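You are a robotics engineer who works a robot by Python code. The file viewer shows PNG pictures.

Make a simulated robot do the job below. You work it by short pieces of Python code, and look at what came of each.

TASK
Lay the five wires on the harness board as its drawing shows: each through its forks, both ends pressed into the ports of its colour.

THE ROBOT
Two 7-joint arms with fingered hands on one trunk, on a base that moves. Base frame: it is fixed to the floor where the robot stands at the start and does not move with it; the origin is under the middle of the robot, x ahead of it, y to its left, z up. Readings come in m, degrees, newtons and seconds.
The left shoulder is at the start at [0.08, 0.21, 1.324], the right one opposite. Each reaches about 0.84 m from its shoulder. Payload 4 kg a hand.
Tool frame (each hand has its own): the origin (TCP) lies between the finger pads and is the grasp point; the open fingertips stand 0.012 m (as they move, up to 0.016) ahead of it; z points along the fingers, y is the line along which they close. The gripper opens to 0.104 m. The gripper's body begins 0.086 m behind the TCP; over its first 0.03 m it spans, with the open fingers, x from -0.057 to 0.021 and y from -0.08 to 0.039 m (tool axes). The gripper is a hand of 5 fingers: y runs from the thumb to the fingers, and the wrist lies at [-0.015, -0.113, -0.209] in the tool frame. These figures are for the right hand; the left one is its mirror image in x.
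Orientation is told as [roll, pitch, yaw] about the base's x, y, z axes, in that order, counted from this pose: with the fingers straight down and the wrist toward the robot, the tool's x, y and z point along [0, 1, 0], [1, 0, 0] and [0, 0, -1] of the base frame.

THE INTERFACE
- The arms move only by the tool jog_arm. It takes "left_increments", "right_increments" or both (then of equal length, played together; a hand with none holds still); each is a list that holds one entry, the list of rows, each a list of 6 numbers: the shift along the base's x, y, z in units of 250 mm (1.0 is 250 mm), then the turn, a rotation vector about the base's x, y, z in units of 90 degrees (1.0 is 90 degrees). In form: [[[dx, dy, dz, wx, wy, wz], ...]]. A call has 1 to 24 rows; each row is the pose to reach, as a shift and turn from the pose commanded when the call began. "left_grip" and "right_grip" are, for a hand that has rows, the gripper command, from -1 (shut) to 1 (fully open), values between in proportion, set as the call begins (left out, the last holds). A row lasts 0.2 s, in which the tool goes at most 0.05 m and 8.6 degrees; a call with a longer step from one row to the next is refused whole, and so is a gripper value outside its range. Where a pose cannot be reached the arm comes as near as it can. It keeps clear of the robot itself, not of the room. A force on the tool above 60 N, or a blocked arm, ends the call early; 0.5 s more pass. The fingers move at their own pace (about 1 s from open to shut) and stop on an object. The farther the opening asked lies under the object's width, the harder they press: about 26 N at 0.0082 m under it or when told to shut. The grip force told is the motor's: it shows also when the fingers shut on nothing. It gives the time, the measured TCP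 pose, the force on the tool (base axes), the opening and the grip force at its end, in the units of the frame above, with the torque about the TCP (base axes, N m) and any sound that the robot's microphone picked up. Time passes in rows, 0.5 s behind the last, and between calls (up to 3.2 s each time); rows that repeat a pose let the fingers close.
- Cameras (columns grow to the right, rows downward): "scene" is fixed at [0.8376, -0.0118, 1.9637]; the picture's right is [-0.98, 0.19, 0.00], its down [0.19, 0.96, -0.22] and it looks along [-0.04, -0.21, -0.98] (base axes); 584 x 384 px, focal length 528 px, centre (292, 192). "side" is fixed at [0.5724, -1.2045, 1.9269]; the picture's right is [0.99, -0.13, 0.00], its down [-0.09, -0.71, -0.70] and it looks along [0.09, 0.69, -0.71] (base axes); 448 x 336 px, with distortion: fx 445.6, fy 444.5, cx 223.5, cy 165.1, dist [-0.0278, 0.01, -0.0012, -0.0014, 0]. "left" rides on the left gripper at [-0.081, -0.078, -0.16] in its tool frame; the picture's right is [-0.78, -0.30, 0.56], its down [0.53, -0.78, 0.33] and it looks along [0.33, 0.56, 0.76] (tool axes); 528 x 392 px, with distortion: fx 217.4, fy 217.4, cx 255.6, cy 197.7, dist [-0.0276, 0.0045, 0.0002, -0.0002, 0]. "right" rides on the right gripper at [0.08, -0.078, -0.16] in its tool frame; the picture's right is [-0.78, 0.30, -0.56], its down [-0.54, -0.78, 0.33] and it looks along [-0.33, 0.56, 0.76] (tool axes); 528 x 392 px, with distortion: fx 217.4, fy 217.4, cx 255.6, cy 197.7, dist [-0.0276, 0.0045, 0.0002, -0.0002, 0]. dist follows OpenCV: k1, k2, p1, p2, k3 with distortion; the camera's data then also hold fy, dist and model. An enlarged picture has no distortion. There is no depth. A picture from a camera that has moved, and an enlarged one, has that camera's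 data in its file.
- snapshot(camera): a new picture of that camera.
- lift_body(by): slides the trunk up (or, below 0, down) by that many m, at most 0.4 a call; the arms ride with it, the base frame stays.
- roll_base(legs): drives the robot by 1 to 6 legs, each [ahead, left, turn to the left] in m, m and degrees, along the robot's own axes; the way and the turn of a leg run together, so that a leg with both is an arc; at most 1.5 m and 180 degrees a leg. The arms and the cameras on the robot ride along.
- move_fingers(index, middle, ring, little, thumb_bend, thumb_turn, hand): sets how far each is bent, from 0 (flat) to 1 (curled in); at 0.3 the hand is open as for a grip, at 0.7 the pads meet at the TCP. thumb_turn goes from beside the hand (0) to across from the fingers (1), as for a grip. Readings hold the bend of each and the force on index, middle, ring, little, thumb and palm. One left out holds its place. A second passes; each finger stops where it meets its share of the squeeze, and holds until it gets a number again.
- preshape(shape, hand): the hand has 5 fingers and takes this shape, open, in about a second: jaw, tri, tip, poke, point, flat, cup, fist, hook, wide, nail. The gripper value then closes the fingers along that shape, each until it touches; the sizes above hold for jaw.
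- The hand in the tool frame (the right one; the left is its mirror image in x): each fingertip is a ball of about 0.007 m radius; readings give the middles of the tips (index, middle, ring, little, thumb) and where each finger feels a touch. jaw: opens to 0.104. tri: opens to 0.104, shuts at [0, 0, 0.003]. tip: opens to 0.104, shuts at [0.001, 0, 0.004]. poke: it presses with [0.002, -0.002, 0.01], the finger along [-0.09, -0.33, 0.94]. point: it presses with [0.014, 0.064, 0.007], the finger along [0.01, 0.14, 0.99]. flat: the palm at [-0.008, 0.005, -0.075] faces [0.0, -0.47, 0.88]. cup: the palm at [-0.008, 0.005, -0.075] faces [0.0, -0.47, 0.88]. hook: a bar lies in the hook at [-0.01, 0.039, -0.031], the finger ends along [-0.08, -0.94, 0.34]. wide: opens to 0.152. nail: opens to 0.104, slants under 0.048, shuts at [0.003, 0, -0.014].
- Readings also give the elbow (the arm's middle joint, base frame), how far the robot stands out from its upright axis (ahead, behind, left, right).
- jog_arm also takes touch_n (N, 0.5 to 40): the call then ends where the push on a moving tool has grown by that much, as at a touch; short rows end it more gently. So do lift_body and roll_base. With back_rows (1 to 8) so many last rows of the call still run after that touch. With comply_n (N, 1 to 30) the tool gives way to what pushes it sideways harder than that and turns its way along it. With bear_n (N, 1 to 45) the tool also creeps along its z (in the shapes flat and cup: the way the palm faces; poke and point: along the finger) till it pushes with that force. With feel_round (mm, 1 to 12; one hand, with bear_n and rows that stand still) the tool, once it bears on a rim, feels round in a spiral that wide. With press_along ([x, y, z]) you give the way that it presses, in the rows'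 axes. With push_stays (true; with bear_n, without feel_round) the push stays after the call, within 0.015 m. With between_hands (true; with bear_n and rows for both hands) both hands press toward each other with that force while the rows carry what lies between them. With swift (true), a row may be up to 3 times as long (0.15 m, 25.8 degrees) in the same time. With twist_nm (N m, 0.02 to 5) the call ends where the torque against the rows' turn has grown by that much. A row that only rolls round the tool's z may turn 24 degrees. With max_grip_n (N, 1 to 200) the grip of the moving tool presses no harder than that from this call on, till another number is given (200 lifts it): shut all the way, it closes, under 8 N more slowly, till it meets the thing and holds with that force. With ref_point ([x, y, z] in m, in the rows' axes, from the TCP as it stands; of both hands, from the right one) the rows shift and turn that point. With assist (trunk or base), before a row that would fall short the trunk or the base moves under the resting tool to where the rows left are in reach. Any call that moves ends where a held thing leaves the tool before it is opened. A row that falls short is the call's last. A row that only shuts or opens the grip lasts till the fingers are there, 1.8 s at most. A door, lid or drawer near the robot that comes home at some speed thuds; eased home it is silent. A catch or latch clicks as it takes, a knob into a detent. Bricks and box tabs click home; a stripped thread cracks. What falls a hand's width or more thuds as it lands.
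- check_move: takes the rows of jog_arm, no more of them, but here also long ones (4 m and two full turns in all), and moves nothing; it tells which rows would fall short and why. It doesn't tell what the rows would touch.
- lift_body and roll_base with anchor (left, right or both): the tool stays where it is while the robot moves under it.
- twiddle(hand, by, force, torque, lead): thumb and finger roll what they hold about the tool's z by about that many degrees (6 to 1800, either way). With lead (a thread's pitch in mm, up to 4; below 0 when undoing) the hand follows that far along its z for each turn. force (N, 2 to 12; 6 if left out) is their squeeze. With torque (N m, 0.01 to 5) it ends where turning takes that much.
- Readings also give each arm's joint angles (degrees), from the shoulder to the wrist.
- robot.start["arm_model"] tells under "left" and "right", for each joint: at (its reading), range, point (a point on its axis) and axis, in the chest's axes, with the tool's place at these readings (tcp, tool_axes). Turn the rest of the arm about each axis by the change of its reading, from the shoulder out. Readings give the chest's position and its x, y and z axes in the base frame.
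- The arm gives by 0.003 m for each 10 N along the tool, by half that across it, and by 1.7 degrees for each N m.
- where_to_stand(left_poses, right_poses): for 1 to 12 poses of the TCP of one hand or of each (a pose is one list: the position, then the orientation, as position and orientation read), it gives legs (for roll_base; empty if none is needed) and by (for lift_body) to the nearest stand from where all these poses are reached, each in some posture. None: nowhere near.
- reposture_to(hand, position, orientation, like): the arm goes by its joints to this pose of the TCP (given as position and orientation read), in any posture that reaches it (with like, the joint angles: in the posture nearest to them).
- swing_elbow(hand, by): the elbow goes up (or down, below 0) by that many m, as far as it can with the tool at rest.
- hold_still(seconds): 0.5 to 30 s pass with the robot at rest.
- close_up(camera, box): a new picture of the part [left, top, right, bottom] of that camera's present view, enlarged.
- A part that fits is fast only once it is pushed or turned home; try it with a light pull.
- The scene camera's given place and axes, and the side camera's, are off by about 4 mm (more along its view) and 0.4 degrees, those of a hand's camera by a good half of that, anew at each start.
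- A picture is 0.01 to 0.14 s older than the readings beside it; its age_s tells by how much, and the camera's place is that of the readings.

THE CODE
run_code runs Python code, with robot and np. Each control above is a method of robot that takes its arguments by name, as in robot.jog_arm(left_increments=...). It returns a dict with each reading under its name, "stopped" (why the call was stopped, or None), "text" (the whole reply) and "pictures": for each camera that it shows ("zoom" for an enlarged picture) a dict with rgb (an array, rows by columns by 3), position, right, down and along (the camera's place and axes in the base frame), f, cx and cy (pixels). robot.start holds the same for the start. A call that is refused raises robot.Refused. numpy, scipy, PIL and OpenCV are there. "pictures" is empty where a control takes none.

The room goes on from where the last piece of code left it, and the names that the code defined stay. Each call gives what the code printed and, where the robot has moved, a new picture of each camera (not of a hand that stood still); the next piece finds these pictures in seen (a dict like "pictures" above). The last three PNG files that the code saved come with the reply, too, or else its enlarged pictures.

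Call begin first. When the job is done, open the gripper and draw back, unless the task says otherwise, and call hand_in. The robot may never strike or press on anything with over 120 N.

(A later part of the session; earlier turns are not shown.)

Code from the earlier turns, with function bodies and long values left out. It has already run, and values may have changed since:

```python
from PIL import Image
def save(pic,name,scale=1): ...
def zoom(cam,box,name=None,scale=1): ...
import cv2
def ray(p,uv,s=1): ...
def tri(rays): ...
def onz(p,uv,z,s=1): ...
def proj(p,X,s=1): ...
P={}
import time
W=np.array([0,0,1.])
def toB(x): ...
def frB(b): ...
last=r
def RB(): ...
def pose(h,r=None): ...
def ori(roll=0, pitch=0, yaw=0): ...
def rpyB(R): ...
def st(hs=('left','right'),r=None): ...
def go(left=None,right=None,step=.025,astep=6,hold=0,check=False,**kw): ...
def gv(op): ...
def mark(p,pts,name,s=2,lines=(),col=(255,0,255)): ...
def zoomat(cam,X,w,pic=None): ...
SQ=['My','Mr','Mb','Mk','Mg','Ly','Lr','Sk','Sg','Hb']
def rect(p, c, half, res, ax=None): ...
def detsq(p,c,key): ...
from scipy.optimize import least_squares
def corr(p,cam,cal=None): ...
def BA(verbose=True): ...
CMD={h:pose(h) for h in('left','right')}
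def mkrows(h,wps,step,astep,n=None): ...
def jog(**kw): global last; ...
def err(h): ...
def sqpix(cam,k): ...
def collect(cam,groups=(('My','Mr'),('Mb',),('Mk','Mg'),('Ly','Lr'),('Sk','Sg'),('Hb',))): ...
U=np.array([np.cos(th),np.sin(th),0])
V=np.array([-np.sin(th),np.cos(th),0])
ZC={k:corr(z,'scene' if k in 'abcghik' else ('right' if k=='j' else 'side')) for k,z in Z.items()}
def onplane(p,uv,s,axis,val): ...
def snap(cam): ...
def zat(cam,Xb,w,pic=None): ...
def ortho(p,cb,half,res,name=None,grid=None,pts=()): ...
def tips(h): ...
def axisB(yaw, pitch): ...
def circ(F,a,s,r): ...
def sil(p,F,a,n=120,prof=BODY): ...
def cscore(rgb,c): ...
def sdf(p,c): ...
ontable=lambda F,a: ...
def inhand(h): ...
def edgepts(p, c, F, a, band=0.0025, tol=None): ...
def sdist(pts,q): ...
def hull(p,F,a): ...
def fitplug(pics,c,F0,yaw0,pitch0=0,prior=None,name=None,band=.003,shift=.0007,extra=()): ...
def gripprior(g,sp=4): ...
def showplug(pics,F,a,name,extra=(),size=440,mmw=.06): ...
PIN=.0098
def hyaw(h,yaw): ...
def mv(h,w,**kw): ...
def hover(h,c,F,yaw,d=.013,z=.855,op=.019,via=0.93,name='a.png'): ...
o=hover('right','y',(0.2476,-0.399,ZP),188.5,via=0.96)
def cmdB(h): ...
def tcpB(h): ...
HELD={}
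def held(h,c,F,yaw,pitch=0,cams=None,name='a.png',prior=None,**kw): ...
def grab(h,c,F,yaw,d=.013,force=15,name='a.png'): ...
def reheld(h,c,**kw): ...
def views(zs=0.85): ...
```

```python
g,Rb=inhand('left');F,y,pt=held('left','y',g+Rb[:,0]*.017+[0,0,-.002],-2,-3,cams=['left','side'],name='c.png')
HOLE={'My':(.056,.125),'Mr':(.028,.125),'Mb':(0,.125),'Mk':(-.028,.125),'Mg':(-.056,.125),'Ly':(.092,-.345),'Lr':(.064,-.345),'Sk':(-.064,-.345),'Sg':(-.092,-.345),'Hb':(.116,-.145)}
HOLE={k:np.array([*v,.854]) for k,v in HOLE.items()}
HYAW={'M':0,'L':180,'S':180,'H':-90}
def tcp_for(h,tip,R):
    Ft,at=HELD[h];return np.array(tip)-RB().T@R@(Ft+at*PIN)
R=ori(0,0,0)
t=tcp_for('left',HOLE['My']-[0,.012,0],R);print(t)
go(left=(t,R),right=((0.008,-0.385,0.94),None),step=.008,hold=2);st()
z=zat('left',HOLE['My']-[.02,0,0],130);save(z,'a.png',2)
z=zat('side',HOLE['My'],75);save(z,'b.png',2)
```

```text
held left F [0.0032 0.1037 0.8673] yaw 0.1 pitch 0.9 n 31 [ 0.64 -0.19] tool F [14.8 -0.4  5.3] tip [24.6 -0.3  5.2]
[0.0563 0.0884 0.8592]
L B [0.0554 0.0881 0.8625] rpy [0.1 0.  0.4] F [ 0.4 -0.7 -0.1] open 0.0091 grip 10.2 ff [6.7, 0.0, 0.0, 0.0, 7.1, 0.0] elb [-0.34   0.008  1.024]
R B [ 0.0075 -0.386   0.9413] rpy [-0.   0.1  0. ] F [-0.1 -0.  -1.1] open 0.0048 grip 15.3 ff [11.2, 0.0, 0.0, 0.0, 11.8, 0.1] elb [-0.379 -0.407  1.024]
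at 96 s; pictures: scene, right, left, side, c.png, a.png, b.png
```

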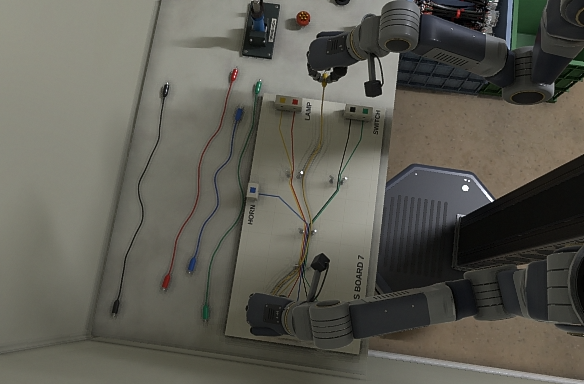

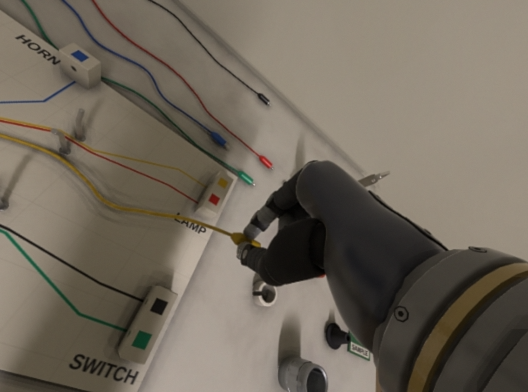

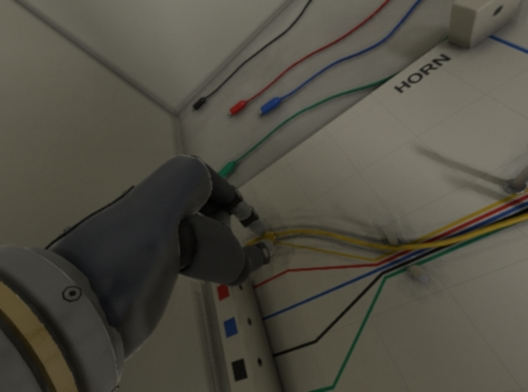

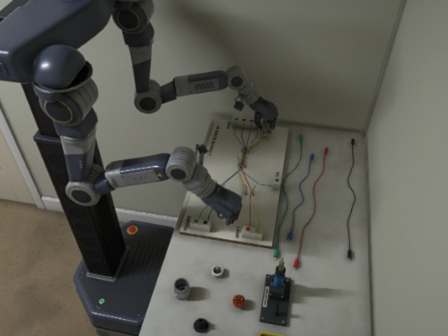

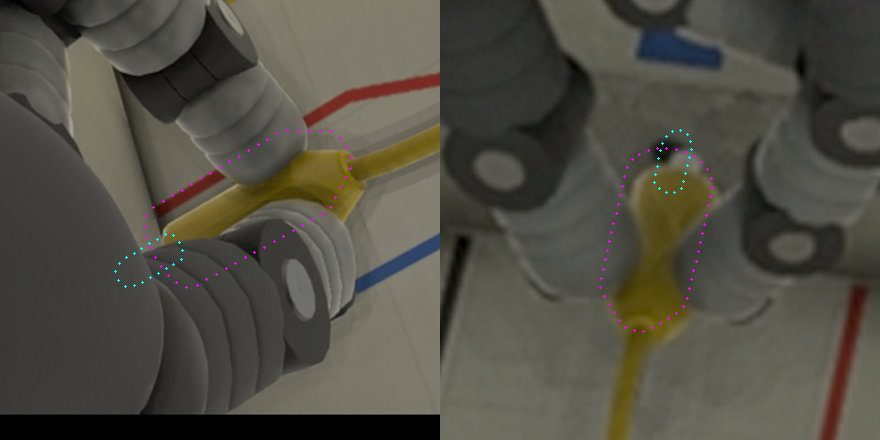

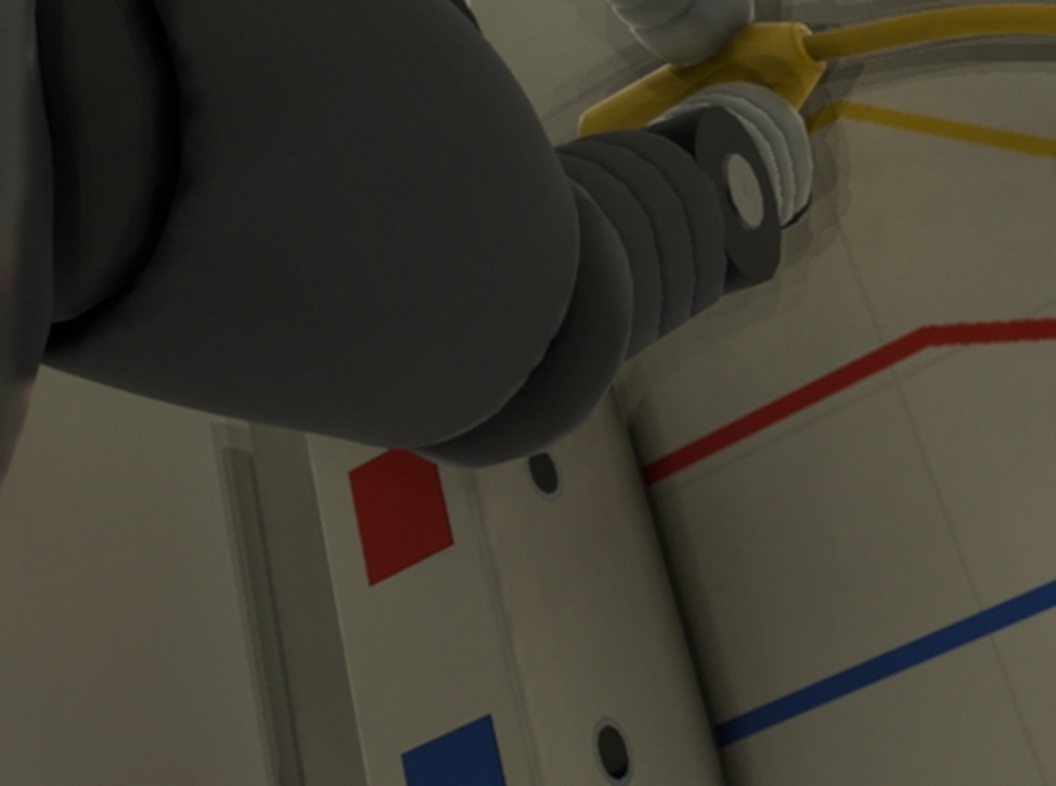

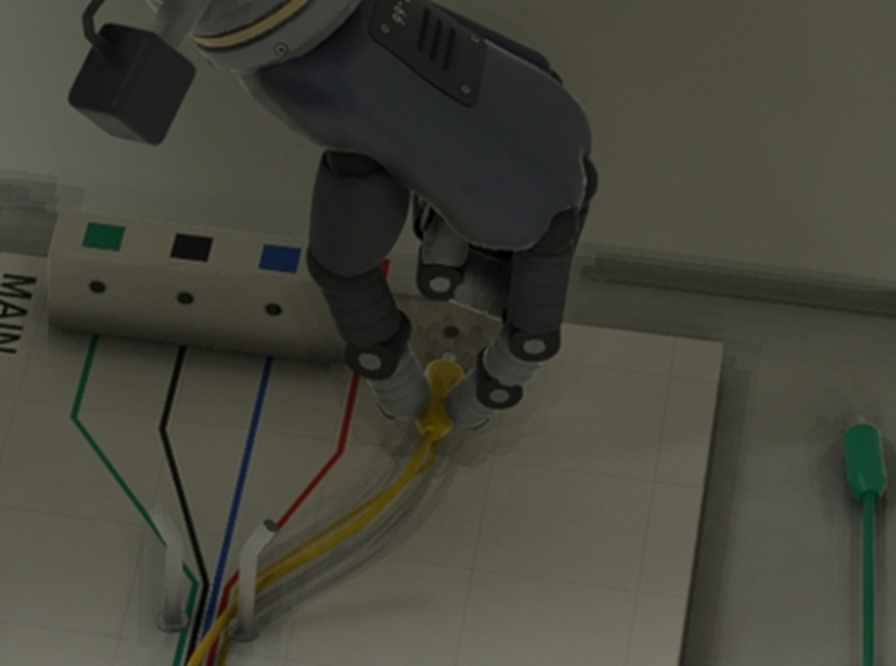

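```python
def held(h,c,cams=None,name='a.png',d=None,pics=None,sp=5,zs=(.005,.007,.009),**kw):
    g,Rb=inhand(h);sg=1 if h=='left' else -1
    pics=pics or [zat(cm,g,{'left':88,'right':88,'side':75,'scene':98}[cm]) for cm in (cams or [h])]
    Ft,at=HELD.get(h,(np.array([sg*.013,0,.006]),np.array([sg,0,0.])))
    if d: Ft=np.array([sg*d,0,.006]);at=np.array([sg,0,0.])
    a=Rb@at;y0=np.degrees(np.arctan2(-a[0],a[1]));p0=np.degrees(np.arcsin(a[2]));best=None
    def prior(F,a):
        e=Rb.T@(g-F-a*((g-F)@a));return np.array([e[1]/.0005,(e[2]+.002)/.002,np.degrees((Rb.T@a)[2])/sp])
    for z in zs:
        o=fitplug(pics,c,tcpB(h)+Rb@np.array([Ft[0],Ft[1],z]),y0,p0,prior,None,**kw)
        if best is None or o[3]>best[3]: best=o
    F,y,pt,q,sh=best
    pp=[pics[0]]+[dict(p,position=p['position']+(sh[2*i]*p['right']+sh[2*i+1]*p['down'])/1000) for i,p in enumerate(pics[1:])]
    if name: showplug(pp,F,axisB(y,pt),name)
    Ft=Rb.T@(F-tcpB(h));at=Rb.T@axisB(y,pt);HELD[h]=(Ft,at)
    print('held',h,'F',F,'yaw',y,'pitch',pt,'n',q,sh,'tool F',(Ft*1000).round(1),'tip',((Ft+at*PIN)*1000).round(1))
    return F,y,pt
t0=time.time()
held('left','y',['left','side'],d=.017,zs=(.007,.009,.011))
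held('right','y',['right','scene'],'b.png',zs=(.007,.009,.011))
print(time.time()-t0,last['left_touch'],last['right_touch'],last['left_fingertips'],last['right_fingertips'])
```

```text
held left F [0.0558 0.1059 0.8529] yaw -1.6 pitch -1.9 n 80 [-0.01 -0.38] tool F [17.8  0.5  9.6] tip [27.6  0.9  9.9]
held right F [ 0.0057 -0.3982  0.9321] yaw -178.3 pitch 0.1 n 108 [0.51 0.23] tool F [-12.2  -1.7   9.2] tip [-22.   -1.4   9.2]
19.983601093292236 [[-0.0005, 0.0047, 0.0053], None, None, None, [-0.0006, -0.0046, 0.0031]] [[0.0003, 0.0038, 0.0053], None, None, None, [0.0004, -0.0059, 0.0054]] [[-0.0009, 0.0089, 0.0025], [0.0094, -0.0018, -0.059], [0.0256, -0.0033, -0.0658], [0.0373, -0.0045, -0.0704], [-0.0006, -0.0099, 0.0012]] [[0.0008, 0.0075, 0.004], [-0.0086, -0.0021, -0.0592], [-0.0248, -0.0037, -0.0663], [-0.0361, -0.0055, -0.0703], [-0.0003, -0.0116, 0.0013]]
at 96 s; pictures: a.png, b.png
```

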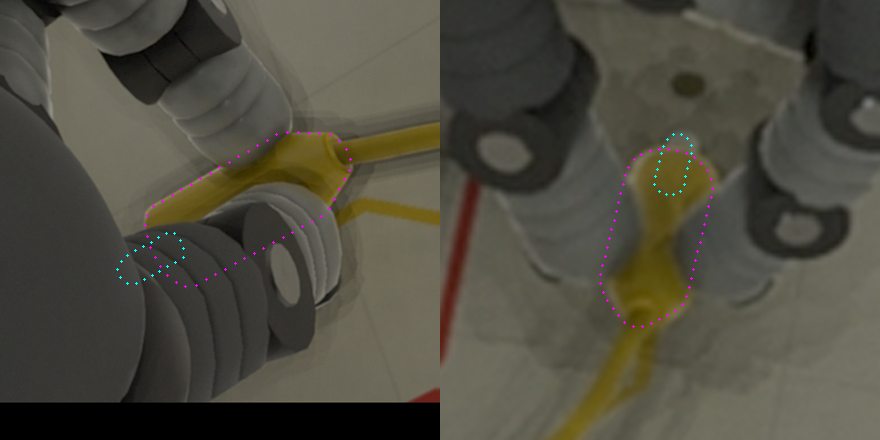

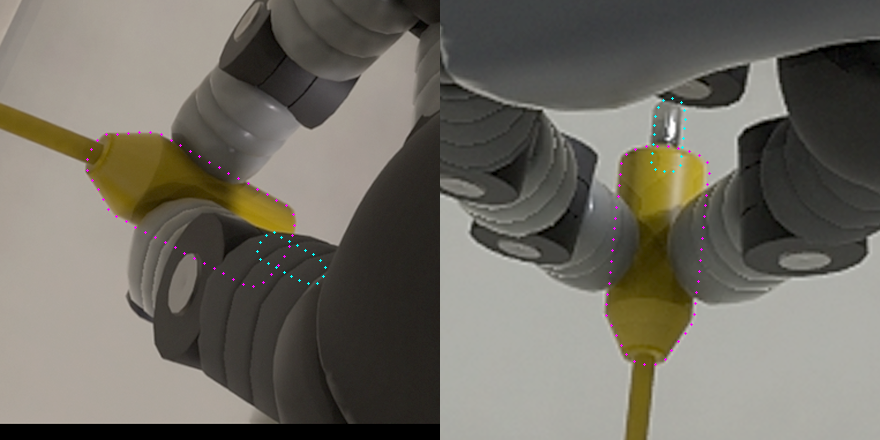

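```python
def dethole(p,k):
    c=frB(HOLE[k]);ax=(V,W) if k[0]=='H' else (U,W)
    q=proj(p,c)[0];Hh,Ww=p['rgb'].shape[:2]
    if not(15<q[0]<Ww-15 and 15<q[1]<Hh-15): return None
    im,X=rect(p,c,.008,.0001,ax);g=cv2.GaussianBlur(im.astype(np.float32).mean(2),(0,0),1.5);n=80
    bg=np.median(g);sub=g[n-40:n+41,n-40:n+41];mn=np.percentile(sub,5)
    if mn>bg*.75: return None
    nn,lab,stt,cen=cv2.connectedComponentsWithStats((g<(bg*.6+mn*.4)).astype(np.uint8))
    for l in range(1,nn):
        x,y,w,h,a=stt[l]
        if 38<w<68 and 38<h<68 and abs(w-h)<12 and a>.66*w*h and x>0 and y>0 and x+w<160 and y+h<160:
            return proj(p,c+(x+(w-1)/2-n)*.0001*ax[0]+(y+(h-1)/2-n)*.0001*ax[1])[0]
def register(cam,verbose=True):
    pic=snap(cam);Hh,Ww=pic['rgb'].shape[:2];obs=[]
    for k in SQ:
        X=(P[k]+frB(HOLE[k]))/2;dep=(X-pic['position'])@pic['along'];q=proj(pic,X)[0]
        if not(.05<dep and 0<q[0]<Ww and 0<q[1]<Hh) or np.linalg.norm(X-pic['position'])>.36: continue
        z=zat(cam,toB(X),int(max(88,.06*pic['f']/dep)),pic)
        o=detsq(z,P[k],k)
        if o is not None: obs.append((k,z,P[k],o[0]))
        o=dethole(z,k)
        if o is not None: obs.append((k+'h',z,frB(HOLE[k]),o))
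    def res(x,raw=False):
        out=[]
        for k,z,X,uv in obs:
            e=(proj(z,X-x[:3]/1000)[0]-uv)/z['f']*((X-z['position'])@z['along'])*1000
            out+=list(e if raw else e/(.1+1.2*np.linalg.norm(X-pose(cam)[0])*2))
        return np.array(out) if raw else np.r_[out,x/1.0]
    if not obs: print('no landmarks');return np.zeros(3)
    x=least_squares(lambda y:res(y-100),np.full(3,100.),loss='soft_l1').x-100
    if verbose: print('reg',cam,(x@RB()).round(2),{o[0]:tuple(e.round(1).tolist()) for o,e in zip(obs,res(x,True).reshape(-1,2))})
    return x/1000
def aim(h,c,k,fix,name='a.png',**kw):
    dx=register(h);g,Rb=inhand(h)
    p0=zat(h,g,88);p1=zat(fix,g,75 if fix=='side' else 98)
    # keep the fit in the frame of the arm's readings: move the fixed camera the other way
    p1=dict(p1,position=p1['position']-dx)
    F,y,pt=held(h,c,pics=[p0,p1],name=None,shift=.0003,**kw)
    showplug([p0,p1],F,axisB(y,pt),name,extra=[HOLE[k]-dx@RB()],size=480,mmw=.07)
    tip=F+axisB(y,pt)*PIN+dx@RB();e=HOLE[k]-tip;print('hole - tip mm',(e*1000).round(1));return e,y,pt
e,y,pt=aim('left','y','My','side',zs=(.009,))
```

```text
reg left [ 0.53 -0.11 -0.39] {'Mr': (0.1, -0.5), 'Mb': (-0.0, -0.0), 'Mbh': (-0.0, 0.1), 'Mk': (-0.1, 0.2), 'Mkh': (0.0, 0.1), 'Hbh': (-0.2, 0.2)}
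held left F [0.0555 0.1056 0.8535] yaw -1.6 pitch -1.2 n 77 [ 0.21 -0.07] tool F [17.5  0.2  9. ] tip [27.3  0.6  9.2]
hole - tip mm [-0.3  9.7  1.1]
at 96 s; pictures: a.png
```

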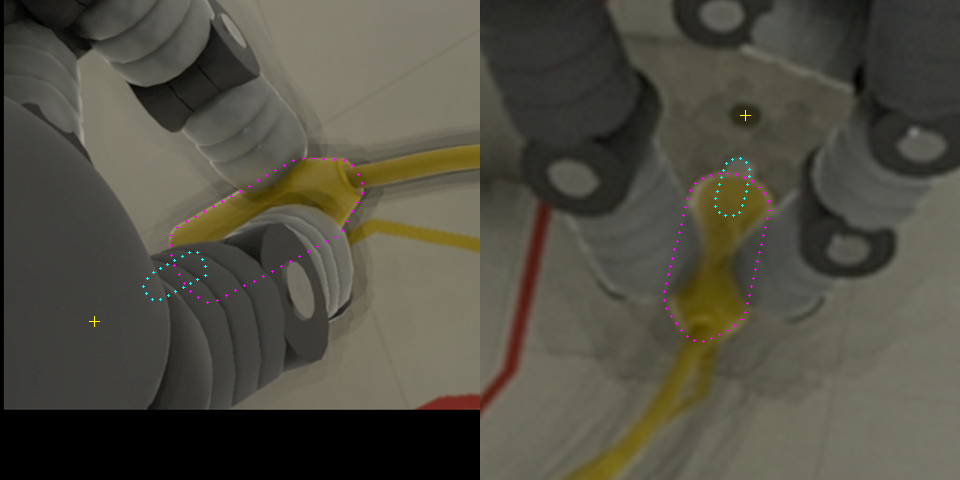

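```python
def rel(h,d,**kw): return mv(h,(cmdB(h)+np.array(d)/1000,None),**kw)
rel('left',(-.4,7,1.2),step=.004);st(['left'])
rel('left',(0,12,0),step=.0015,touch_n=3);st(['left']);print(last['text'].split('chest axes')[1])
e,y,pt=aim('left','y','My','side',zs=(.009,))
```

```text
L B [0.0547 0.0957 0.8621] rpy [0.1 0.  0.4] F [-0.3 -0.1  0.1] open 0.0091 grip 10.0 ff [6.8, 0.0, 0.0, 0.0, 7.1, 0.0] elb [-0.34   0.011  1.02 ]
STOPPED stopped in row 5 (left hand): the held thing left the tool; the commanded pose is now the measured one
resync left [0.0559 0.1074 0.8604] [0.0546 0.1019 0.8624]
L B [0.0546 0.1019 0.8624] rpy [0.1 0.  0.4] F [ 0.5  0.4 -0.6] open 0.0001 grip 5.4 ff [0.1, 0.0, 0.0, 0.1, 0.1, 0.0] elb [-0.337  0.005  1.022]
{'stopped': 'stopped in row 5 (left hand): the held thing left the tool; the commanded pose is now the measured one'}
: [[0.9439, -0.3302, -0.0017], [0.3302, 0.9439, -0.0002], [0.0017, -0.0004, 1.0]]
stopped in row 5 (left hand): the held thing left the tool; the commanded pose is now the measured one
reg left [ 1.89 -0.6   0.1 ] {'Mr': (0.1, -0.7), 'Mrh': (-0.1, 0.1), 'Mb': (0.0, -0.0), 'Mbh': (-0.1, 0.0), 'Mk': (-0.0, 0.1), 'Mkh': (0.0, -0.0)}
held left F [0.0536 0.1163 0.856 ] yaw 1.8 pitch 0.2 n 1 [0. 0.] tool F [14.4 -0.9  6.5] tip [24.2 -1.1  6.5]
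hole - tip mm [ 0.8 -0.5 -2.1]
at 98 s; pictures: scene, left, side, a.png
```

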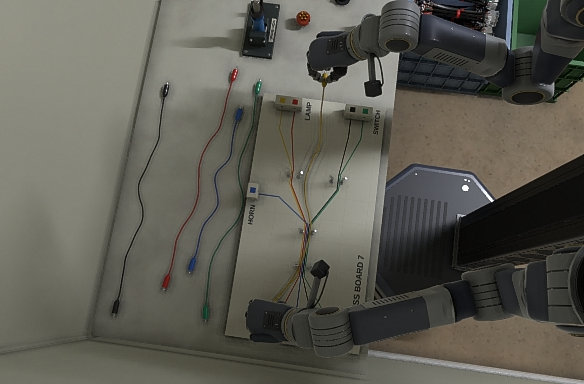

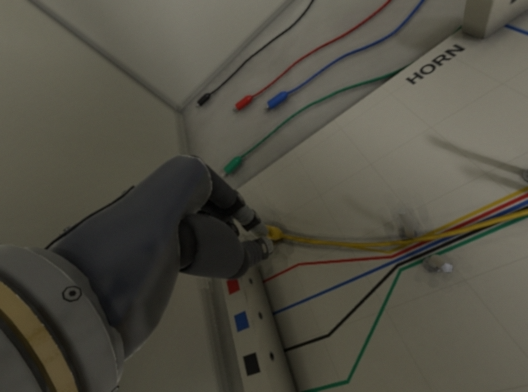

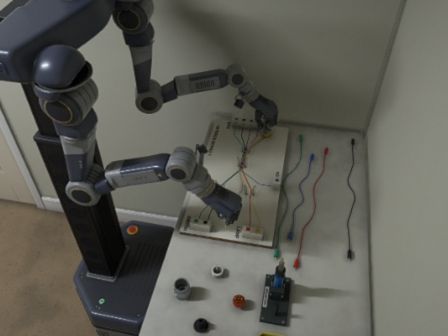

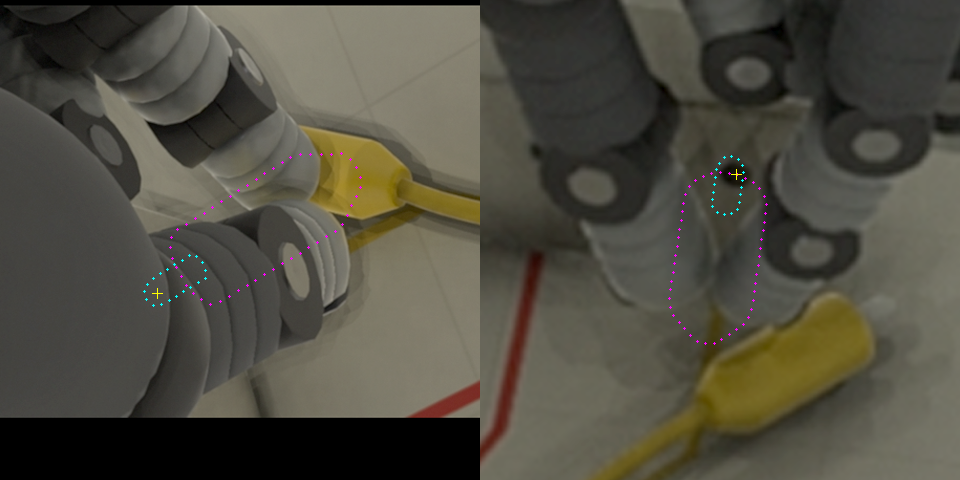

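```python
go(right=((0.0,-0.36,0.86),None),left=((0.055,0.09,0.92),None),step=.02)
mv('right',((0.0,-0.36,0.84),None),step=.003,touch_n=3);st()
held('right','y',['right','scene'],'b.png',zs=(.009,))
print(last['right_touch'],last['right_fingertips'])
ortho(zat('left',(.06,.095,.84),130),(.06,.095,.8392),(.05,.04),.00015,'a.png',.01);
```

```text
STOPPED stopped in row 6 (right hand): the force on the tool changed by as much as was asked; the commanded pose now lies on the row's line, as far along as the tool got
resync right [ 0.   -0.36  0.84] [-0.0004 -0.3589  0.8506]
L B [0.0551 0.0871 0.9201] rpy [0.1 0.  0.4] F [-0.3  0.4  0.1] open 0.0001 grip 9.4 ff [0.0, 0.0, 0.0, 0.0, 0.0, 0.0] elb [-0.329  0.008  1.026]
R B [-0.0004 -0.3589  0.8506] rpy [0.1 0.1 0. ] F [ 0.4 -0.7  2.8] open 0.0047 grip 14.7 ff [10.1, 0.0, 0.0, 0.1, 9.0, 0.0] elb [-0.414 -0.407  1.028]
{'stopped': "stopped in row 6 (right hand): the force on the tool changed by as much as was asked; the commanded pose now lies on the row's line, as far along as the tool got"}
held right F [ 0.0006 -0.3712  0.8403] yaw -167.6 pitch 4.5 n 33 [-0.72  0.44] tool F [-12.3   1.   10.3] tip [-21.8   3.1   9.5]
[[0.006, 0.0023, 0.0051], None, None, None, [0.0014, -0.0049, 0.0034]] [[0.0083, 0.006, 0.0037], [-0.0086, -0.0021, -0.0592], [-0.0248, -0.0037, -0.0663], [-0.0361, -0.0055, -0.0703], [-0.0012, -0.0076, 0.0021]]
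at 102 s; pictures: scene, right, left, side, b.png, a.png
```

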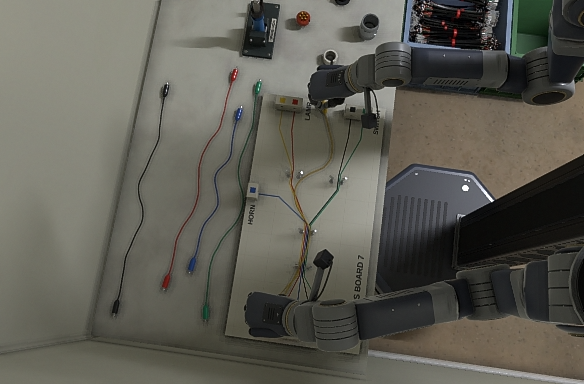

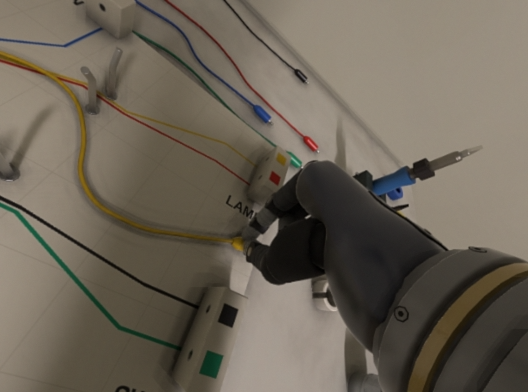

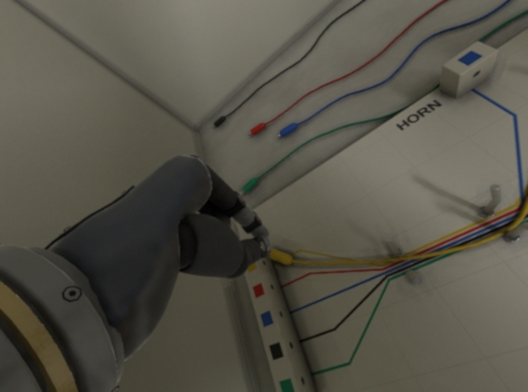

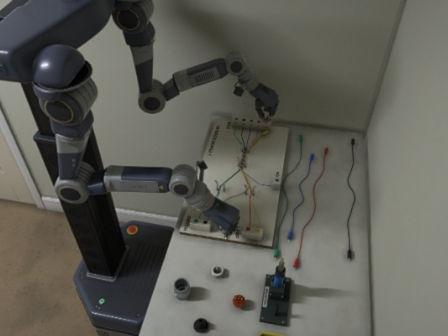

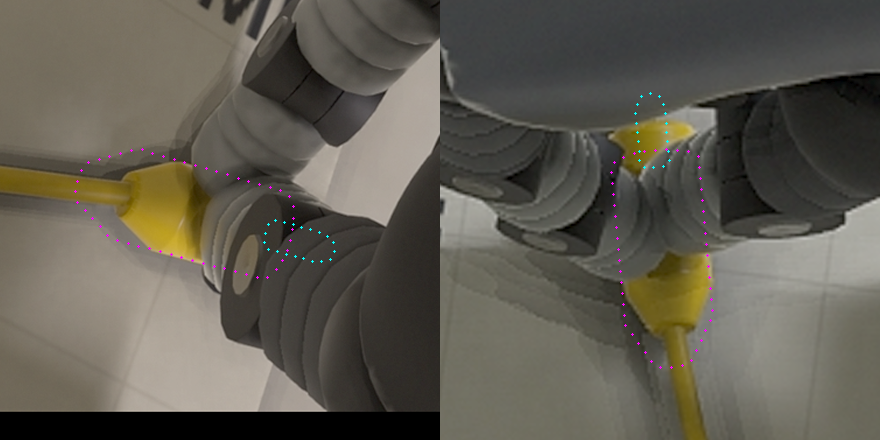

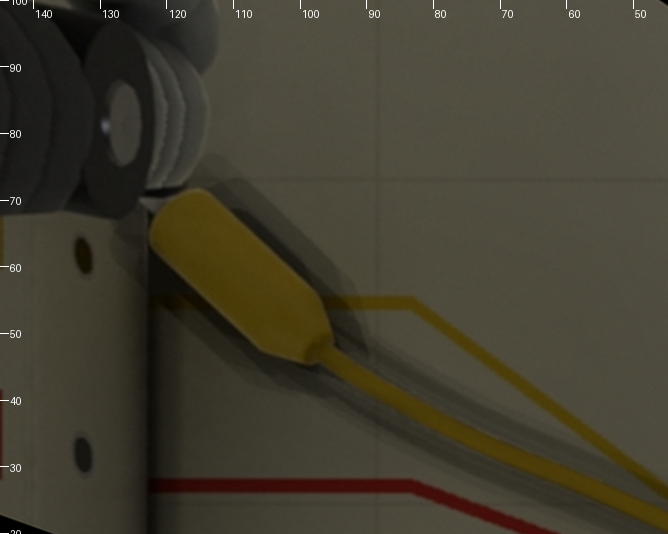

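```python
go(right=((0.0,-0.36,0.90),None),step=.01)
go(right=((-0.04,-0.33,0.95),None),left=((0.06,0.06,0.95),None),left_grip=gv(.03),right_grip=gv(.03),hold=2)
for h in('left','right'): last=robot.preshape(shape='nail',hand=h)
for op in(.04,.022,.012):
    go(left=(None,None),right=(None,None),left_grip=gv(op),right_grip=gv(op),hold=3)
    print(op,last['left_opening'],last['left_fingertips'][0],last['left_fingertips'][4],last['right_opening'],last['right_fingertips'][0],last['right_fingertips'][4])
z=zat('side',tcpB('left')+[0,0,.02],75);save(z,'a.png',2)
z=zat('left',tcpB('left')+[0,0,.01],100);save(z,'b.png',1.5)
```

```text
STOPPED stopped in row 3 (right hand): the held thing left the tool; the commanded pose is now the measured one
resync right [ 0.   -0.36  0.9 ] [-0.0008 -0.3605  0.8647]
0.04 0.0408 [-0.0006, 0.0281, -0.0134] [-0.0014, -0.0284, -0.0151] 0.041 [0.0011, 0.0276, -0.0143] [0.0011, -0.0284, -0.0149]
0.022 0.0232 [-0.003, 0.0189, -0.0137] [-0.0019, -0.0196, -0.0146] 0.0219 [0.0033, 0.017, -0.0137] [0.0022, -0.0191, -0.0142]
0.012 0.0126 [-0.0024, 0.0127, -0.0141] [-0.0028, -0.0135, -0.0151] 0.0118 [0.0031, 0.0132, -0.0139] [0.0027, -0.0146, -0.0151]
at 113 s; pictures: scene, right, left, side, a.png, b.png
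```

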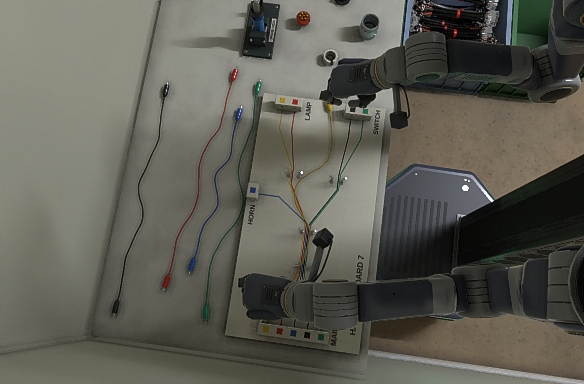

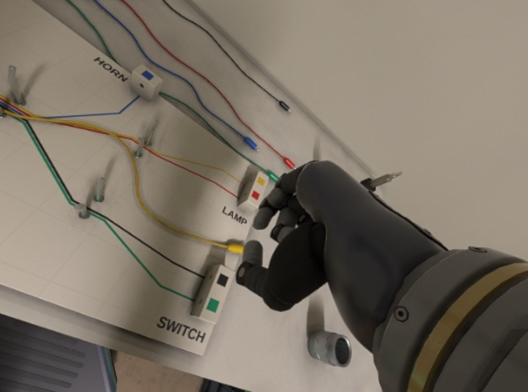

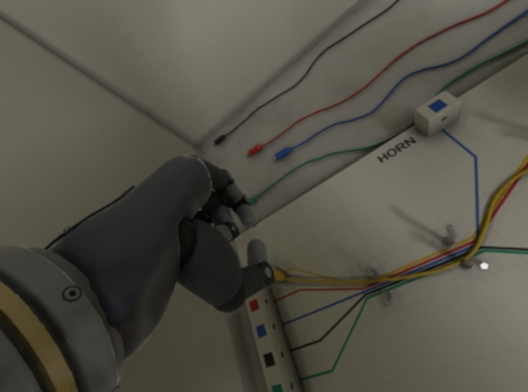

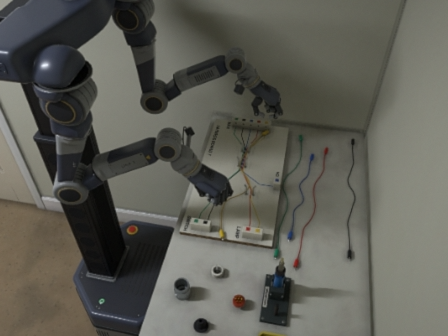

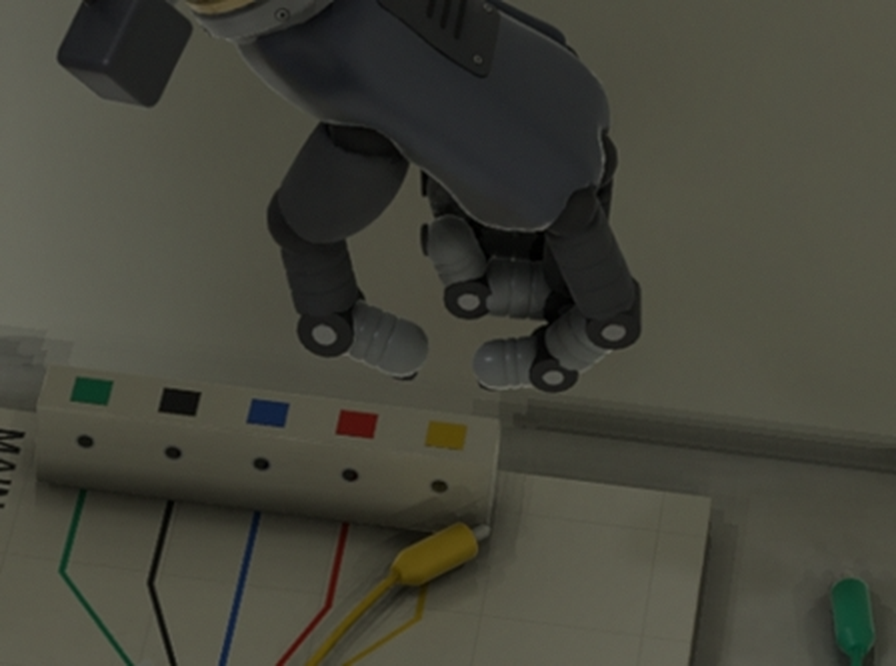

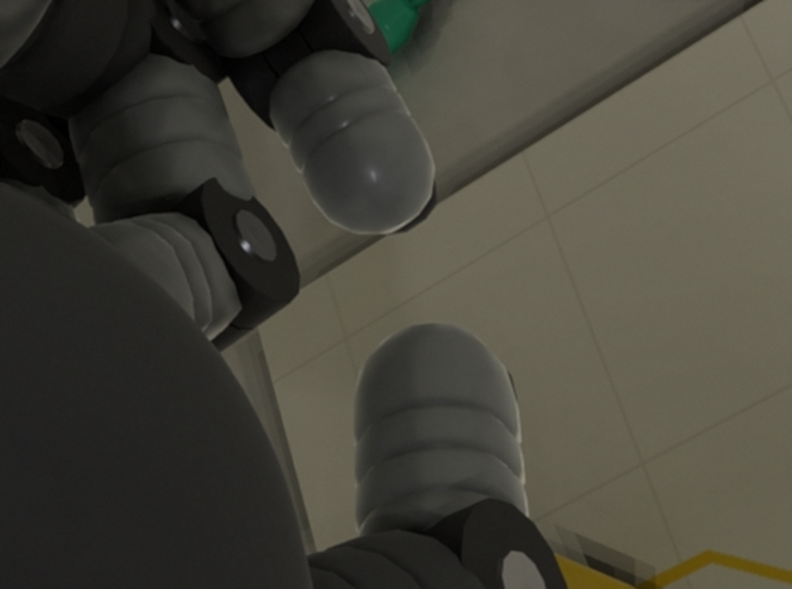

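```python
for h in('left','right'): last=robot.preshape(shape='tip',hand=h)
go(left=(None,None),right=((-0.03,-0.36,0.93),None),left_grip=gv(.02),right_grip=gv(.02),hold=2)
ZB=0.8393
z=zat('right',(-.01,-.36,ZB),120)
ortho(z,(-.01,-.355,ZB),(.04,.03),.00015,'a.png',.01);
```

```text
at 116 s; pictures: scene, right, left, side, a.png
```

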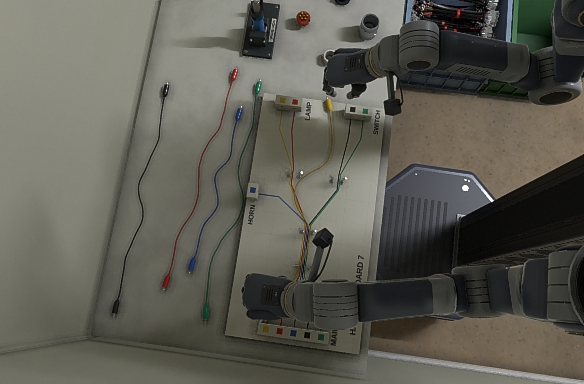

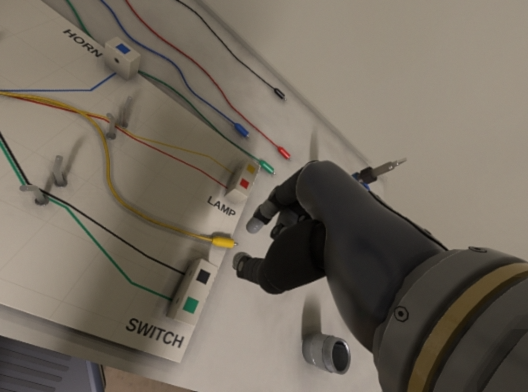

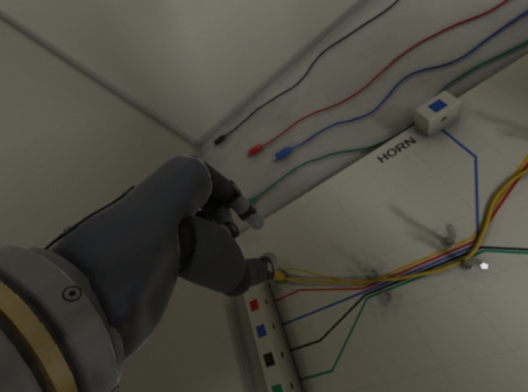

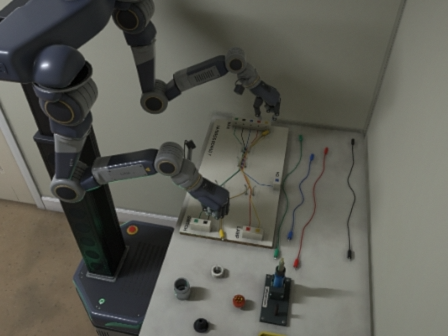

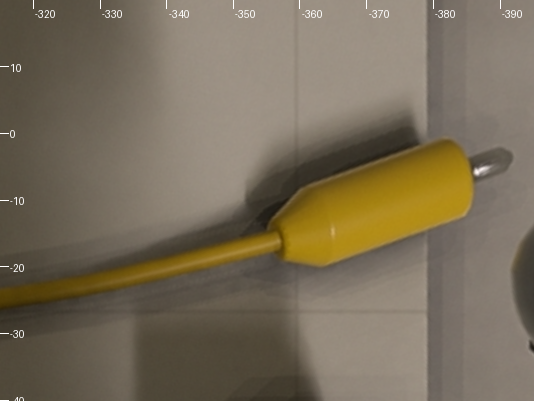

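```python
def onsurf(z): return lambda F,a:np.array([(F[2]-z)/.0001,a[2]/.005])
def hover(h,c,F,yaw,d=.013,dz=.028,op=.019,via=0.93,name='a.png',hy=None):
    a=axisB(yaw,0);g=np.array(F)-a*d;R=ori(0,0,hyaw(h,yaw) if hy is None else hy)
    if via: mv(h,[((g[0],g[1],via),R)],**{h+'_grip':gv(op)})
    mv(h,[((g[0],g[1],F[2]+dz),R)],step=.015,hold=2,**{h+'_grip':gv(op)});st([h])
    zz=zat(h,g,90);out=fitplug([zz],c,F,yaw,0,onsurf(F[2]),name);print(out);return out
o=hover('right','y',(-.0063,-.383,ZB),200,d=.014,hy=17,via=None,dz=.035)
h='right';F,yaw=o[:2]
g=np.array(F)-axisB(yaw,0)*.014;off=(cmdB(h)-tcpB(h))*.7;t=g+off
mv(h,((t[0],t[1],ZB+.012),None),step=.008)
mv(h,((t[0],t[1],ZB),None),step=.0015,touch_n=2.5);st([h])
mv(h,(None,None),bear_n=12,hold=5);st([h]);print(last['right_fingertips'],last['right_touch'],cmdB(h));print(last['text'].split('chest axes')[1])
```

```text
R B [-0.0108 -0.371   0.8724] rpy [ 0.  -0.2 16.8] F [-0.1 -0.1  0.9] open 0.018 grip 0.0 ff [0.1, 0.0, 0.0, 0.0, 0.1, 0.1] elb [-0.412 -0.405  1.03 ]
(array([-0.0061, -0.3819,  0.8393]), np.float64(198.9), np.float64(0.0), 67, array([], dtype=float64))
STOPPED stopped in row 4 (right hand): the force on the tool changed by as much as was asked; the commanded pose now lies on the row's line, as far along as the tool got
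resync right [-0.0109 -0.3678  0.8393] [-0.011  -0.3675  0.8473]
R B [-0.011  -0.3675  0.8473] rpy [ 0.  -0.2 16.8] F [0.1 0.6 0.6] open 0.018 grip 0.0 ff [0.2, 0.1, 0.0, 0.0, 0.4, 0.0] elb [-0.418 -0.404  1.029]
{'stopped': "stopped in row 4 (right hand): the force on the tool changed by as much as was asked; the commanded pose now lies on the row's line, as far along as the tool got"}
R B [-0.01   -0.3659  0.8483] rpy [ 0.  -0.3 16.8] F [-2.6 -0.5 10.3] open 0.022 grip 2.8 ff [6.1, 0.0, 0.0, 0.1, 4.4, 0.0] elb [-0.417 -0.404  1.03 ]
[[-0.0001, 0.0152, 0.0038], [-0.0096, -0.0045, -0.0475], [-0.025, -0.0069, -0.0553], [-0.0367, -0.0074, -0.062], [0.0005, -0.0187, 0.0038]] [[0.0027, 0.0165, 0.0113], None, None, None, [0.0031, -0.0215, 0.0118]] [-0.011  -0.3675  0.8473]
: [[0.9439, -0.3302, -0.0006], [0.3302, 0.9439, -0.0003], [0.0007, 0.0001, 1.0]]
at 122 s; pictures: scene, right, left, side, a.png
```

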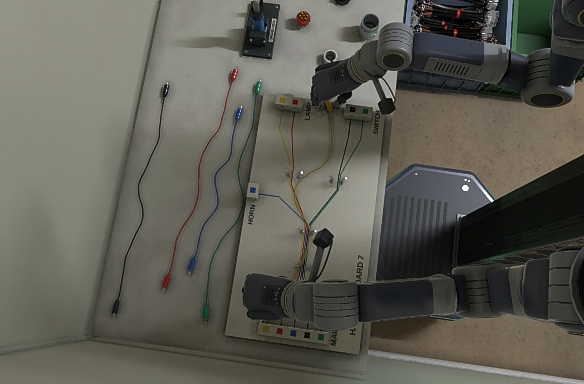

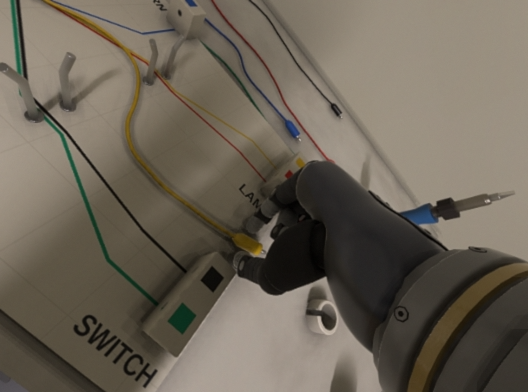

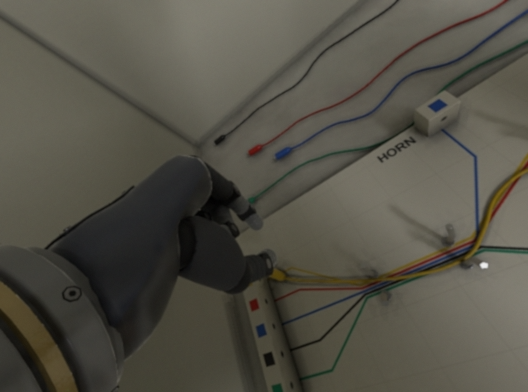

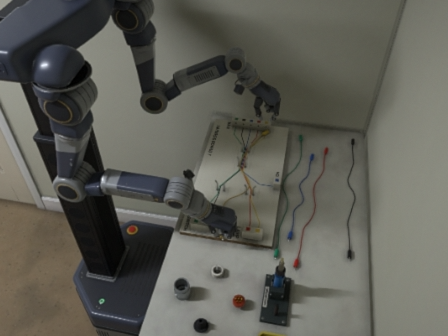

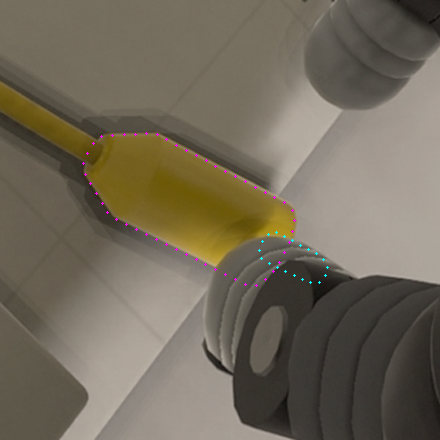

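```python
dx=register('right')
mv(h,(None,None),bear_n=6,hold=5,right_grip=-1,max_grip_n=12);st([h]);print(last['right_fingertips'],last['right_touch'])
def handcrop(h,w=88):
    box={'left':[216,205,304,270],'right':[204,205,292,270]}[h]
    return corr(zoom(h,box),h)
ims=[handcrop(h)]
CMD[h]=pose(h)
rel(h,(0,0,6),step=.003);st([h]);ims.append(handcrop(h))
for i in range(4):
    last=robot.hold_still(seconds=5);st([h]);print(last['right_fingertips'][0],last['right_fingertips'][4],last['right_touch']);ims.append(handcrop(h))
def tile(ims,name,n=3,s=.7):
    a=[cv2.resize(np.asarray(p['rgb']).astype(np.uint8),None,fx=s,fy=s,interpolation=cv2.INTER_AREA) for p in ims]
    while len(a)%n:a.append(a[0]*0)
    Image.fromarray(np.vstack([np.hstack(a[i:i+n]) for i in range(0,len(a),n)])).save(name)
tile(ims,'a.png')
for p in ims:
    m=cscore(p['rgb'],'y')>0;m=cv2.morphologyEx(m.astype(np.uint8),cv2.MORPH_OPEN,np.ones((27,27),np.uint8));ys,xs=np.nonzero(m);print(xs.min(),ys.min(),xs.mean().round(1),ys.mean().round(1))
```

```text
reg right [-0.66 -0.4  -0.5 ] {'Ly': (0.8, 0.7), 'Lyh': (0.2, 0.1), 'Lrh': (0.0, 0.1), 'Sk': (-0.1, -0.1), 'Skh': (-0.1, 0.1), 'Sg': (-0.2, -0.2), 'Sgh': (-0.0, -0.2), 'Hbh': (0.3, -0.3)}
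R B [-0.0105 -0.3676  0.846 ] rpy [-0.1 -0.4 16.6] F [-0.6 -0.4  8. ] open 0.0137 grip 11.9 ff [10.6, 0.1, 0.0, 0.0, 12.2, 0.1] elb [-0.418 -0.402  1.029]
[[0.0014, 0.0079, 0.004], [-0.0081, -0.0009, -0.0592], [-0.0253, -0.0053, -0.0652], [-0.0377, -0.0066, -0.0703], [-0.0006, -0.0124, 0.0011]] [[0.0023, 0.0039, 0.0042], None, None, None, [0.0009, -0.0078, 0.0049]]
R B [-0.0114 -0.3672  0.85  ] rpy [-0.1 -0.2 16.6] F [-0.6 -0.1  0.3] open 0.0122 grip 11.9 ff [8.6, 0.1, 0.0, 0.1, 8.1, 0.0] elb [-0.418 -0.406  1.031]
R B [-0.0116 -0.3671  0.8502] rpy [-0.1 -0.2 16.6] F [-0.3  0.1  0.7] open 0.0105 grip 5.1 ff [2.9, 0.0, 0.0, 0.1, 3.1, 0.0] elb [-0.415 -0.404  1.029]
[0.0003, 0.008, 0.0034] [0.0014, -0.0114, 0.0028] [[0.001, 0.0027, 0.0038], None, None, None, [0.0008, -0.0072, 0.0057]]
R B [-0.0099 -0.3666  0.8498] rpy [-0.1 -0.3 16.6] F [-0.5  0.3  2.4] open 0.0064 grip 5.5 ff [4.4, 0.1, 0.0, 0.0, 3.1, 0.0] elb [-0.415 -0.404  1.029]
[0.0009, 0.0079, 0.0035] [0.0, -0.0123, 0.0034] [[0.0004, 0.0025, 0.0061], None, None, None, [-0.0002, -0.0068, 0.0058]]
R B [-0.0103 -0.3669  0.8495] rpy [-0.1 -0.2 16.6] F [-1.   0.5  2.2] open 0.008 grip 5.1 ff [3.7, 0.1, 0.0, 0.1, 3.3, 0.0] elb [-0.415 -0.404  1.029]
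[0.0026, 0.0072, 0.0039] [0.0, -0.0123, 0.0034] [[0.0008, 0.0037, 0.0054], None, None, None, [-0.0004, -0.0068, 0.0058]]
R B [-0.0102 -0.367   0.8494] rpy [-0.1 -0.2 16.6] F [1.1 0.4 3. ] open 0.0089 grip 5.2 ff [4.3, 0.1, 0.0, 0.0, 3.6, 0.1] elb [-0.415 -0.404  1.029]
[0.0026, 0.0072, 0.0039] [0.0, -0.0123, 0.0034] [[0.0024, 0.0024, 0.0059], None, None, None, [0.0013, -0.008, 0.005]]
172 172 256.8 217.9
168 171 251.6 214.7
163 171 209.3 203.6
164 175 208.7 207.8
161 176 208.8 209.5
163 174 207.8 206.7
at 144 s; pictures: scene, right, side, a.png
```

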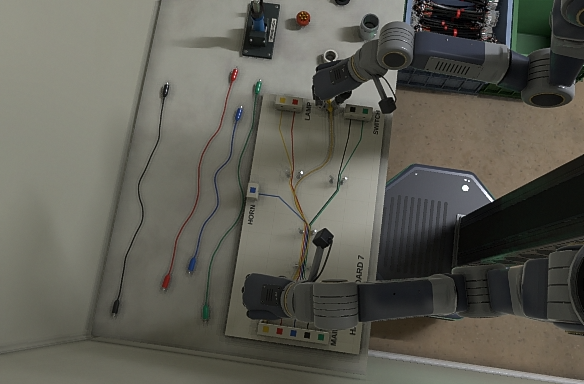

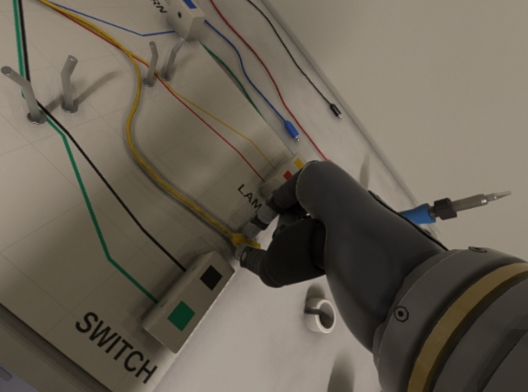

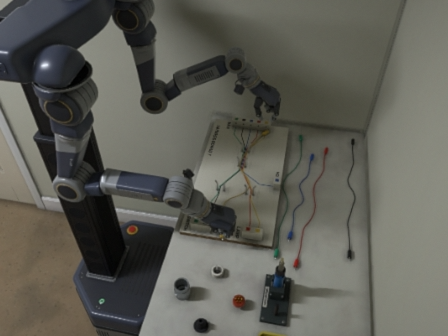

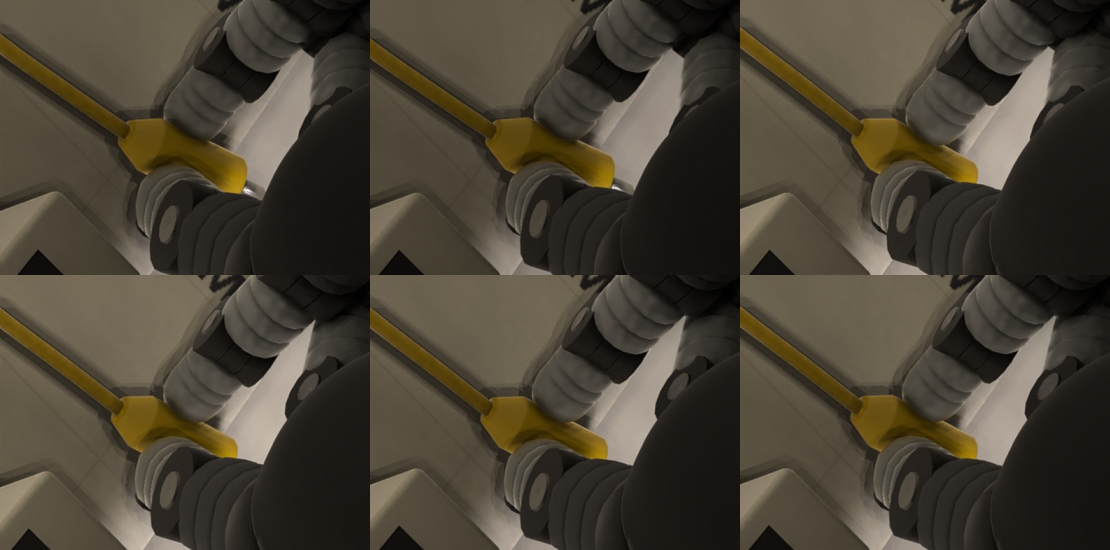

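```python
CMD[h]=pose(h)
mv(h,((-0.004,-0.305,0.8505),ori(0,0,5)),step=.008);st([h])
mv(h,(None,None),right_grip=gv(.02),hold=2)
mv(h,((-0.004,-0.325,0.90),ori(0,0,0)),step=.012)
last=robot.preshape(shape='nail',hand=h)
mv(h,(None,None),right_grip=gv(.022),hold=3)
z=zat('right',(0,-.30,ZB),140)
ortho(z,(0,-.30,ZB),(.04,.03),.00015,'a.png',.01);
for nm,(a,ua),(b,ub) in [('y kink',('a',(317,428)),('e',(784,529))),('g kink',('a',(968,513)),('e',(244,443))),('b kink',('b',(351,293)),('e',(786,178))),('Mg kink',('c',(786,454)),('d',(381,322))),('My kink',('c',(362,393)),('d',(715,366)))]:
    x,e=tri([ray(ZC[a],ua,2),ray(ZC[b],ub,2.5)]);print(nm,toB(x),e)
```

```text
R B [-0.0065 -0.3064  0.8513] rpy [-0.1  0.   5.4] F [ 0.2 -0.5  1. ] open 0.0084 grip 4.8 ff [1.5, 0.1, 0.1, 0.0, 1.7, 0.0] elb [-0.404 -0.415  1.024]
y kink [ 0.0918 -0.3003  0.8345] [0.0003, 0.0003]
g kink [-0.0921 -0.3004  0.8356] [0.0004, 0.0004]
b kink [ 0.0711 -0.1451  0.8348] [0.0003, 0.0003]
Mg kink [-0.0562  0.085   0.8346] [0.0, 0.0]
My kink [0.0558 0.0849 0.8345] [0.0002, 0.0002]
at 153 s; pictures: scene, right, side, a.png
```

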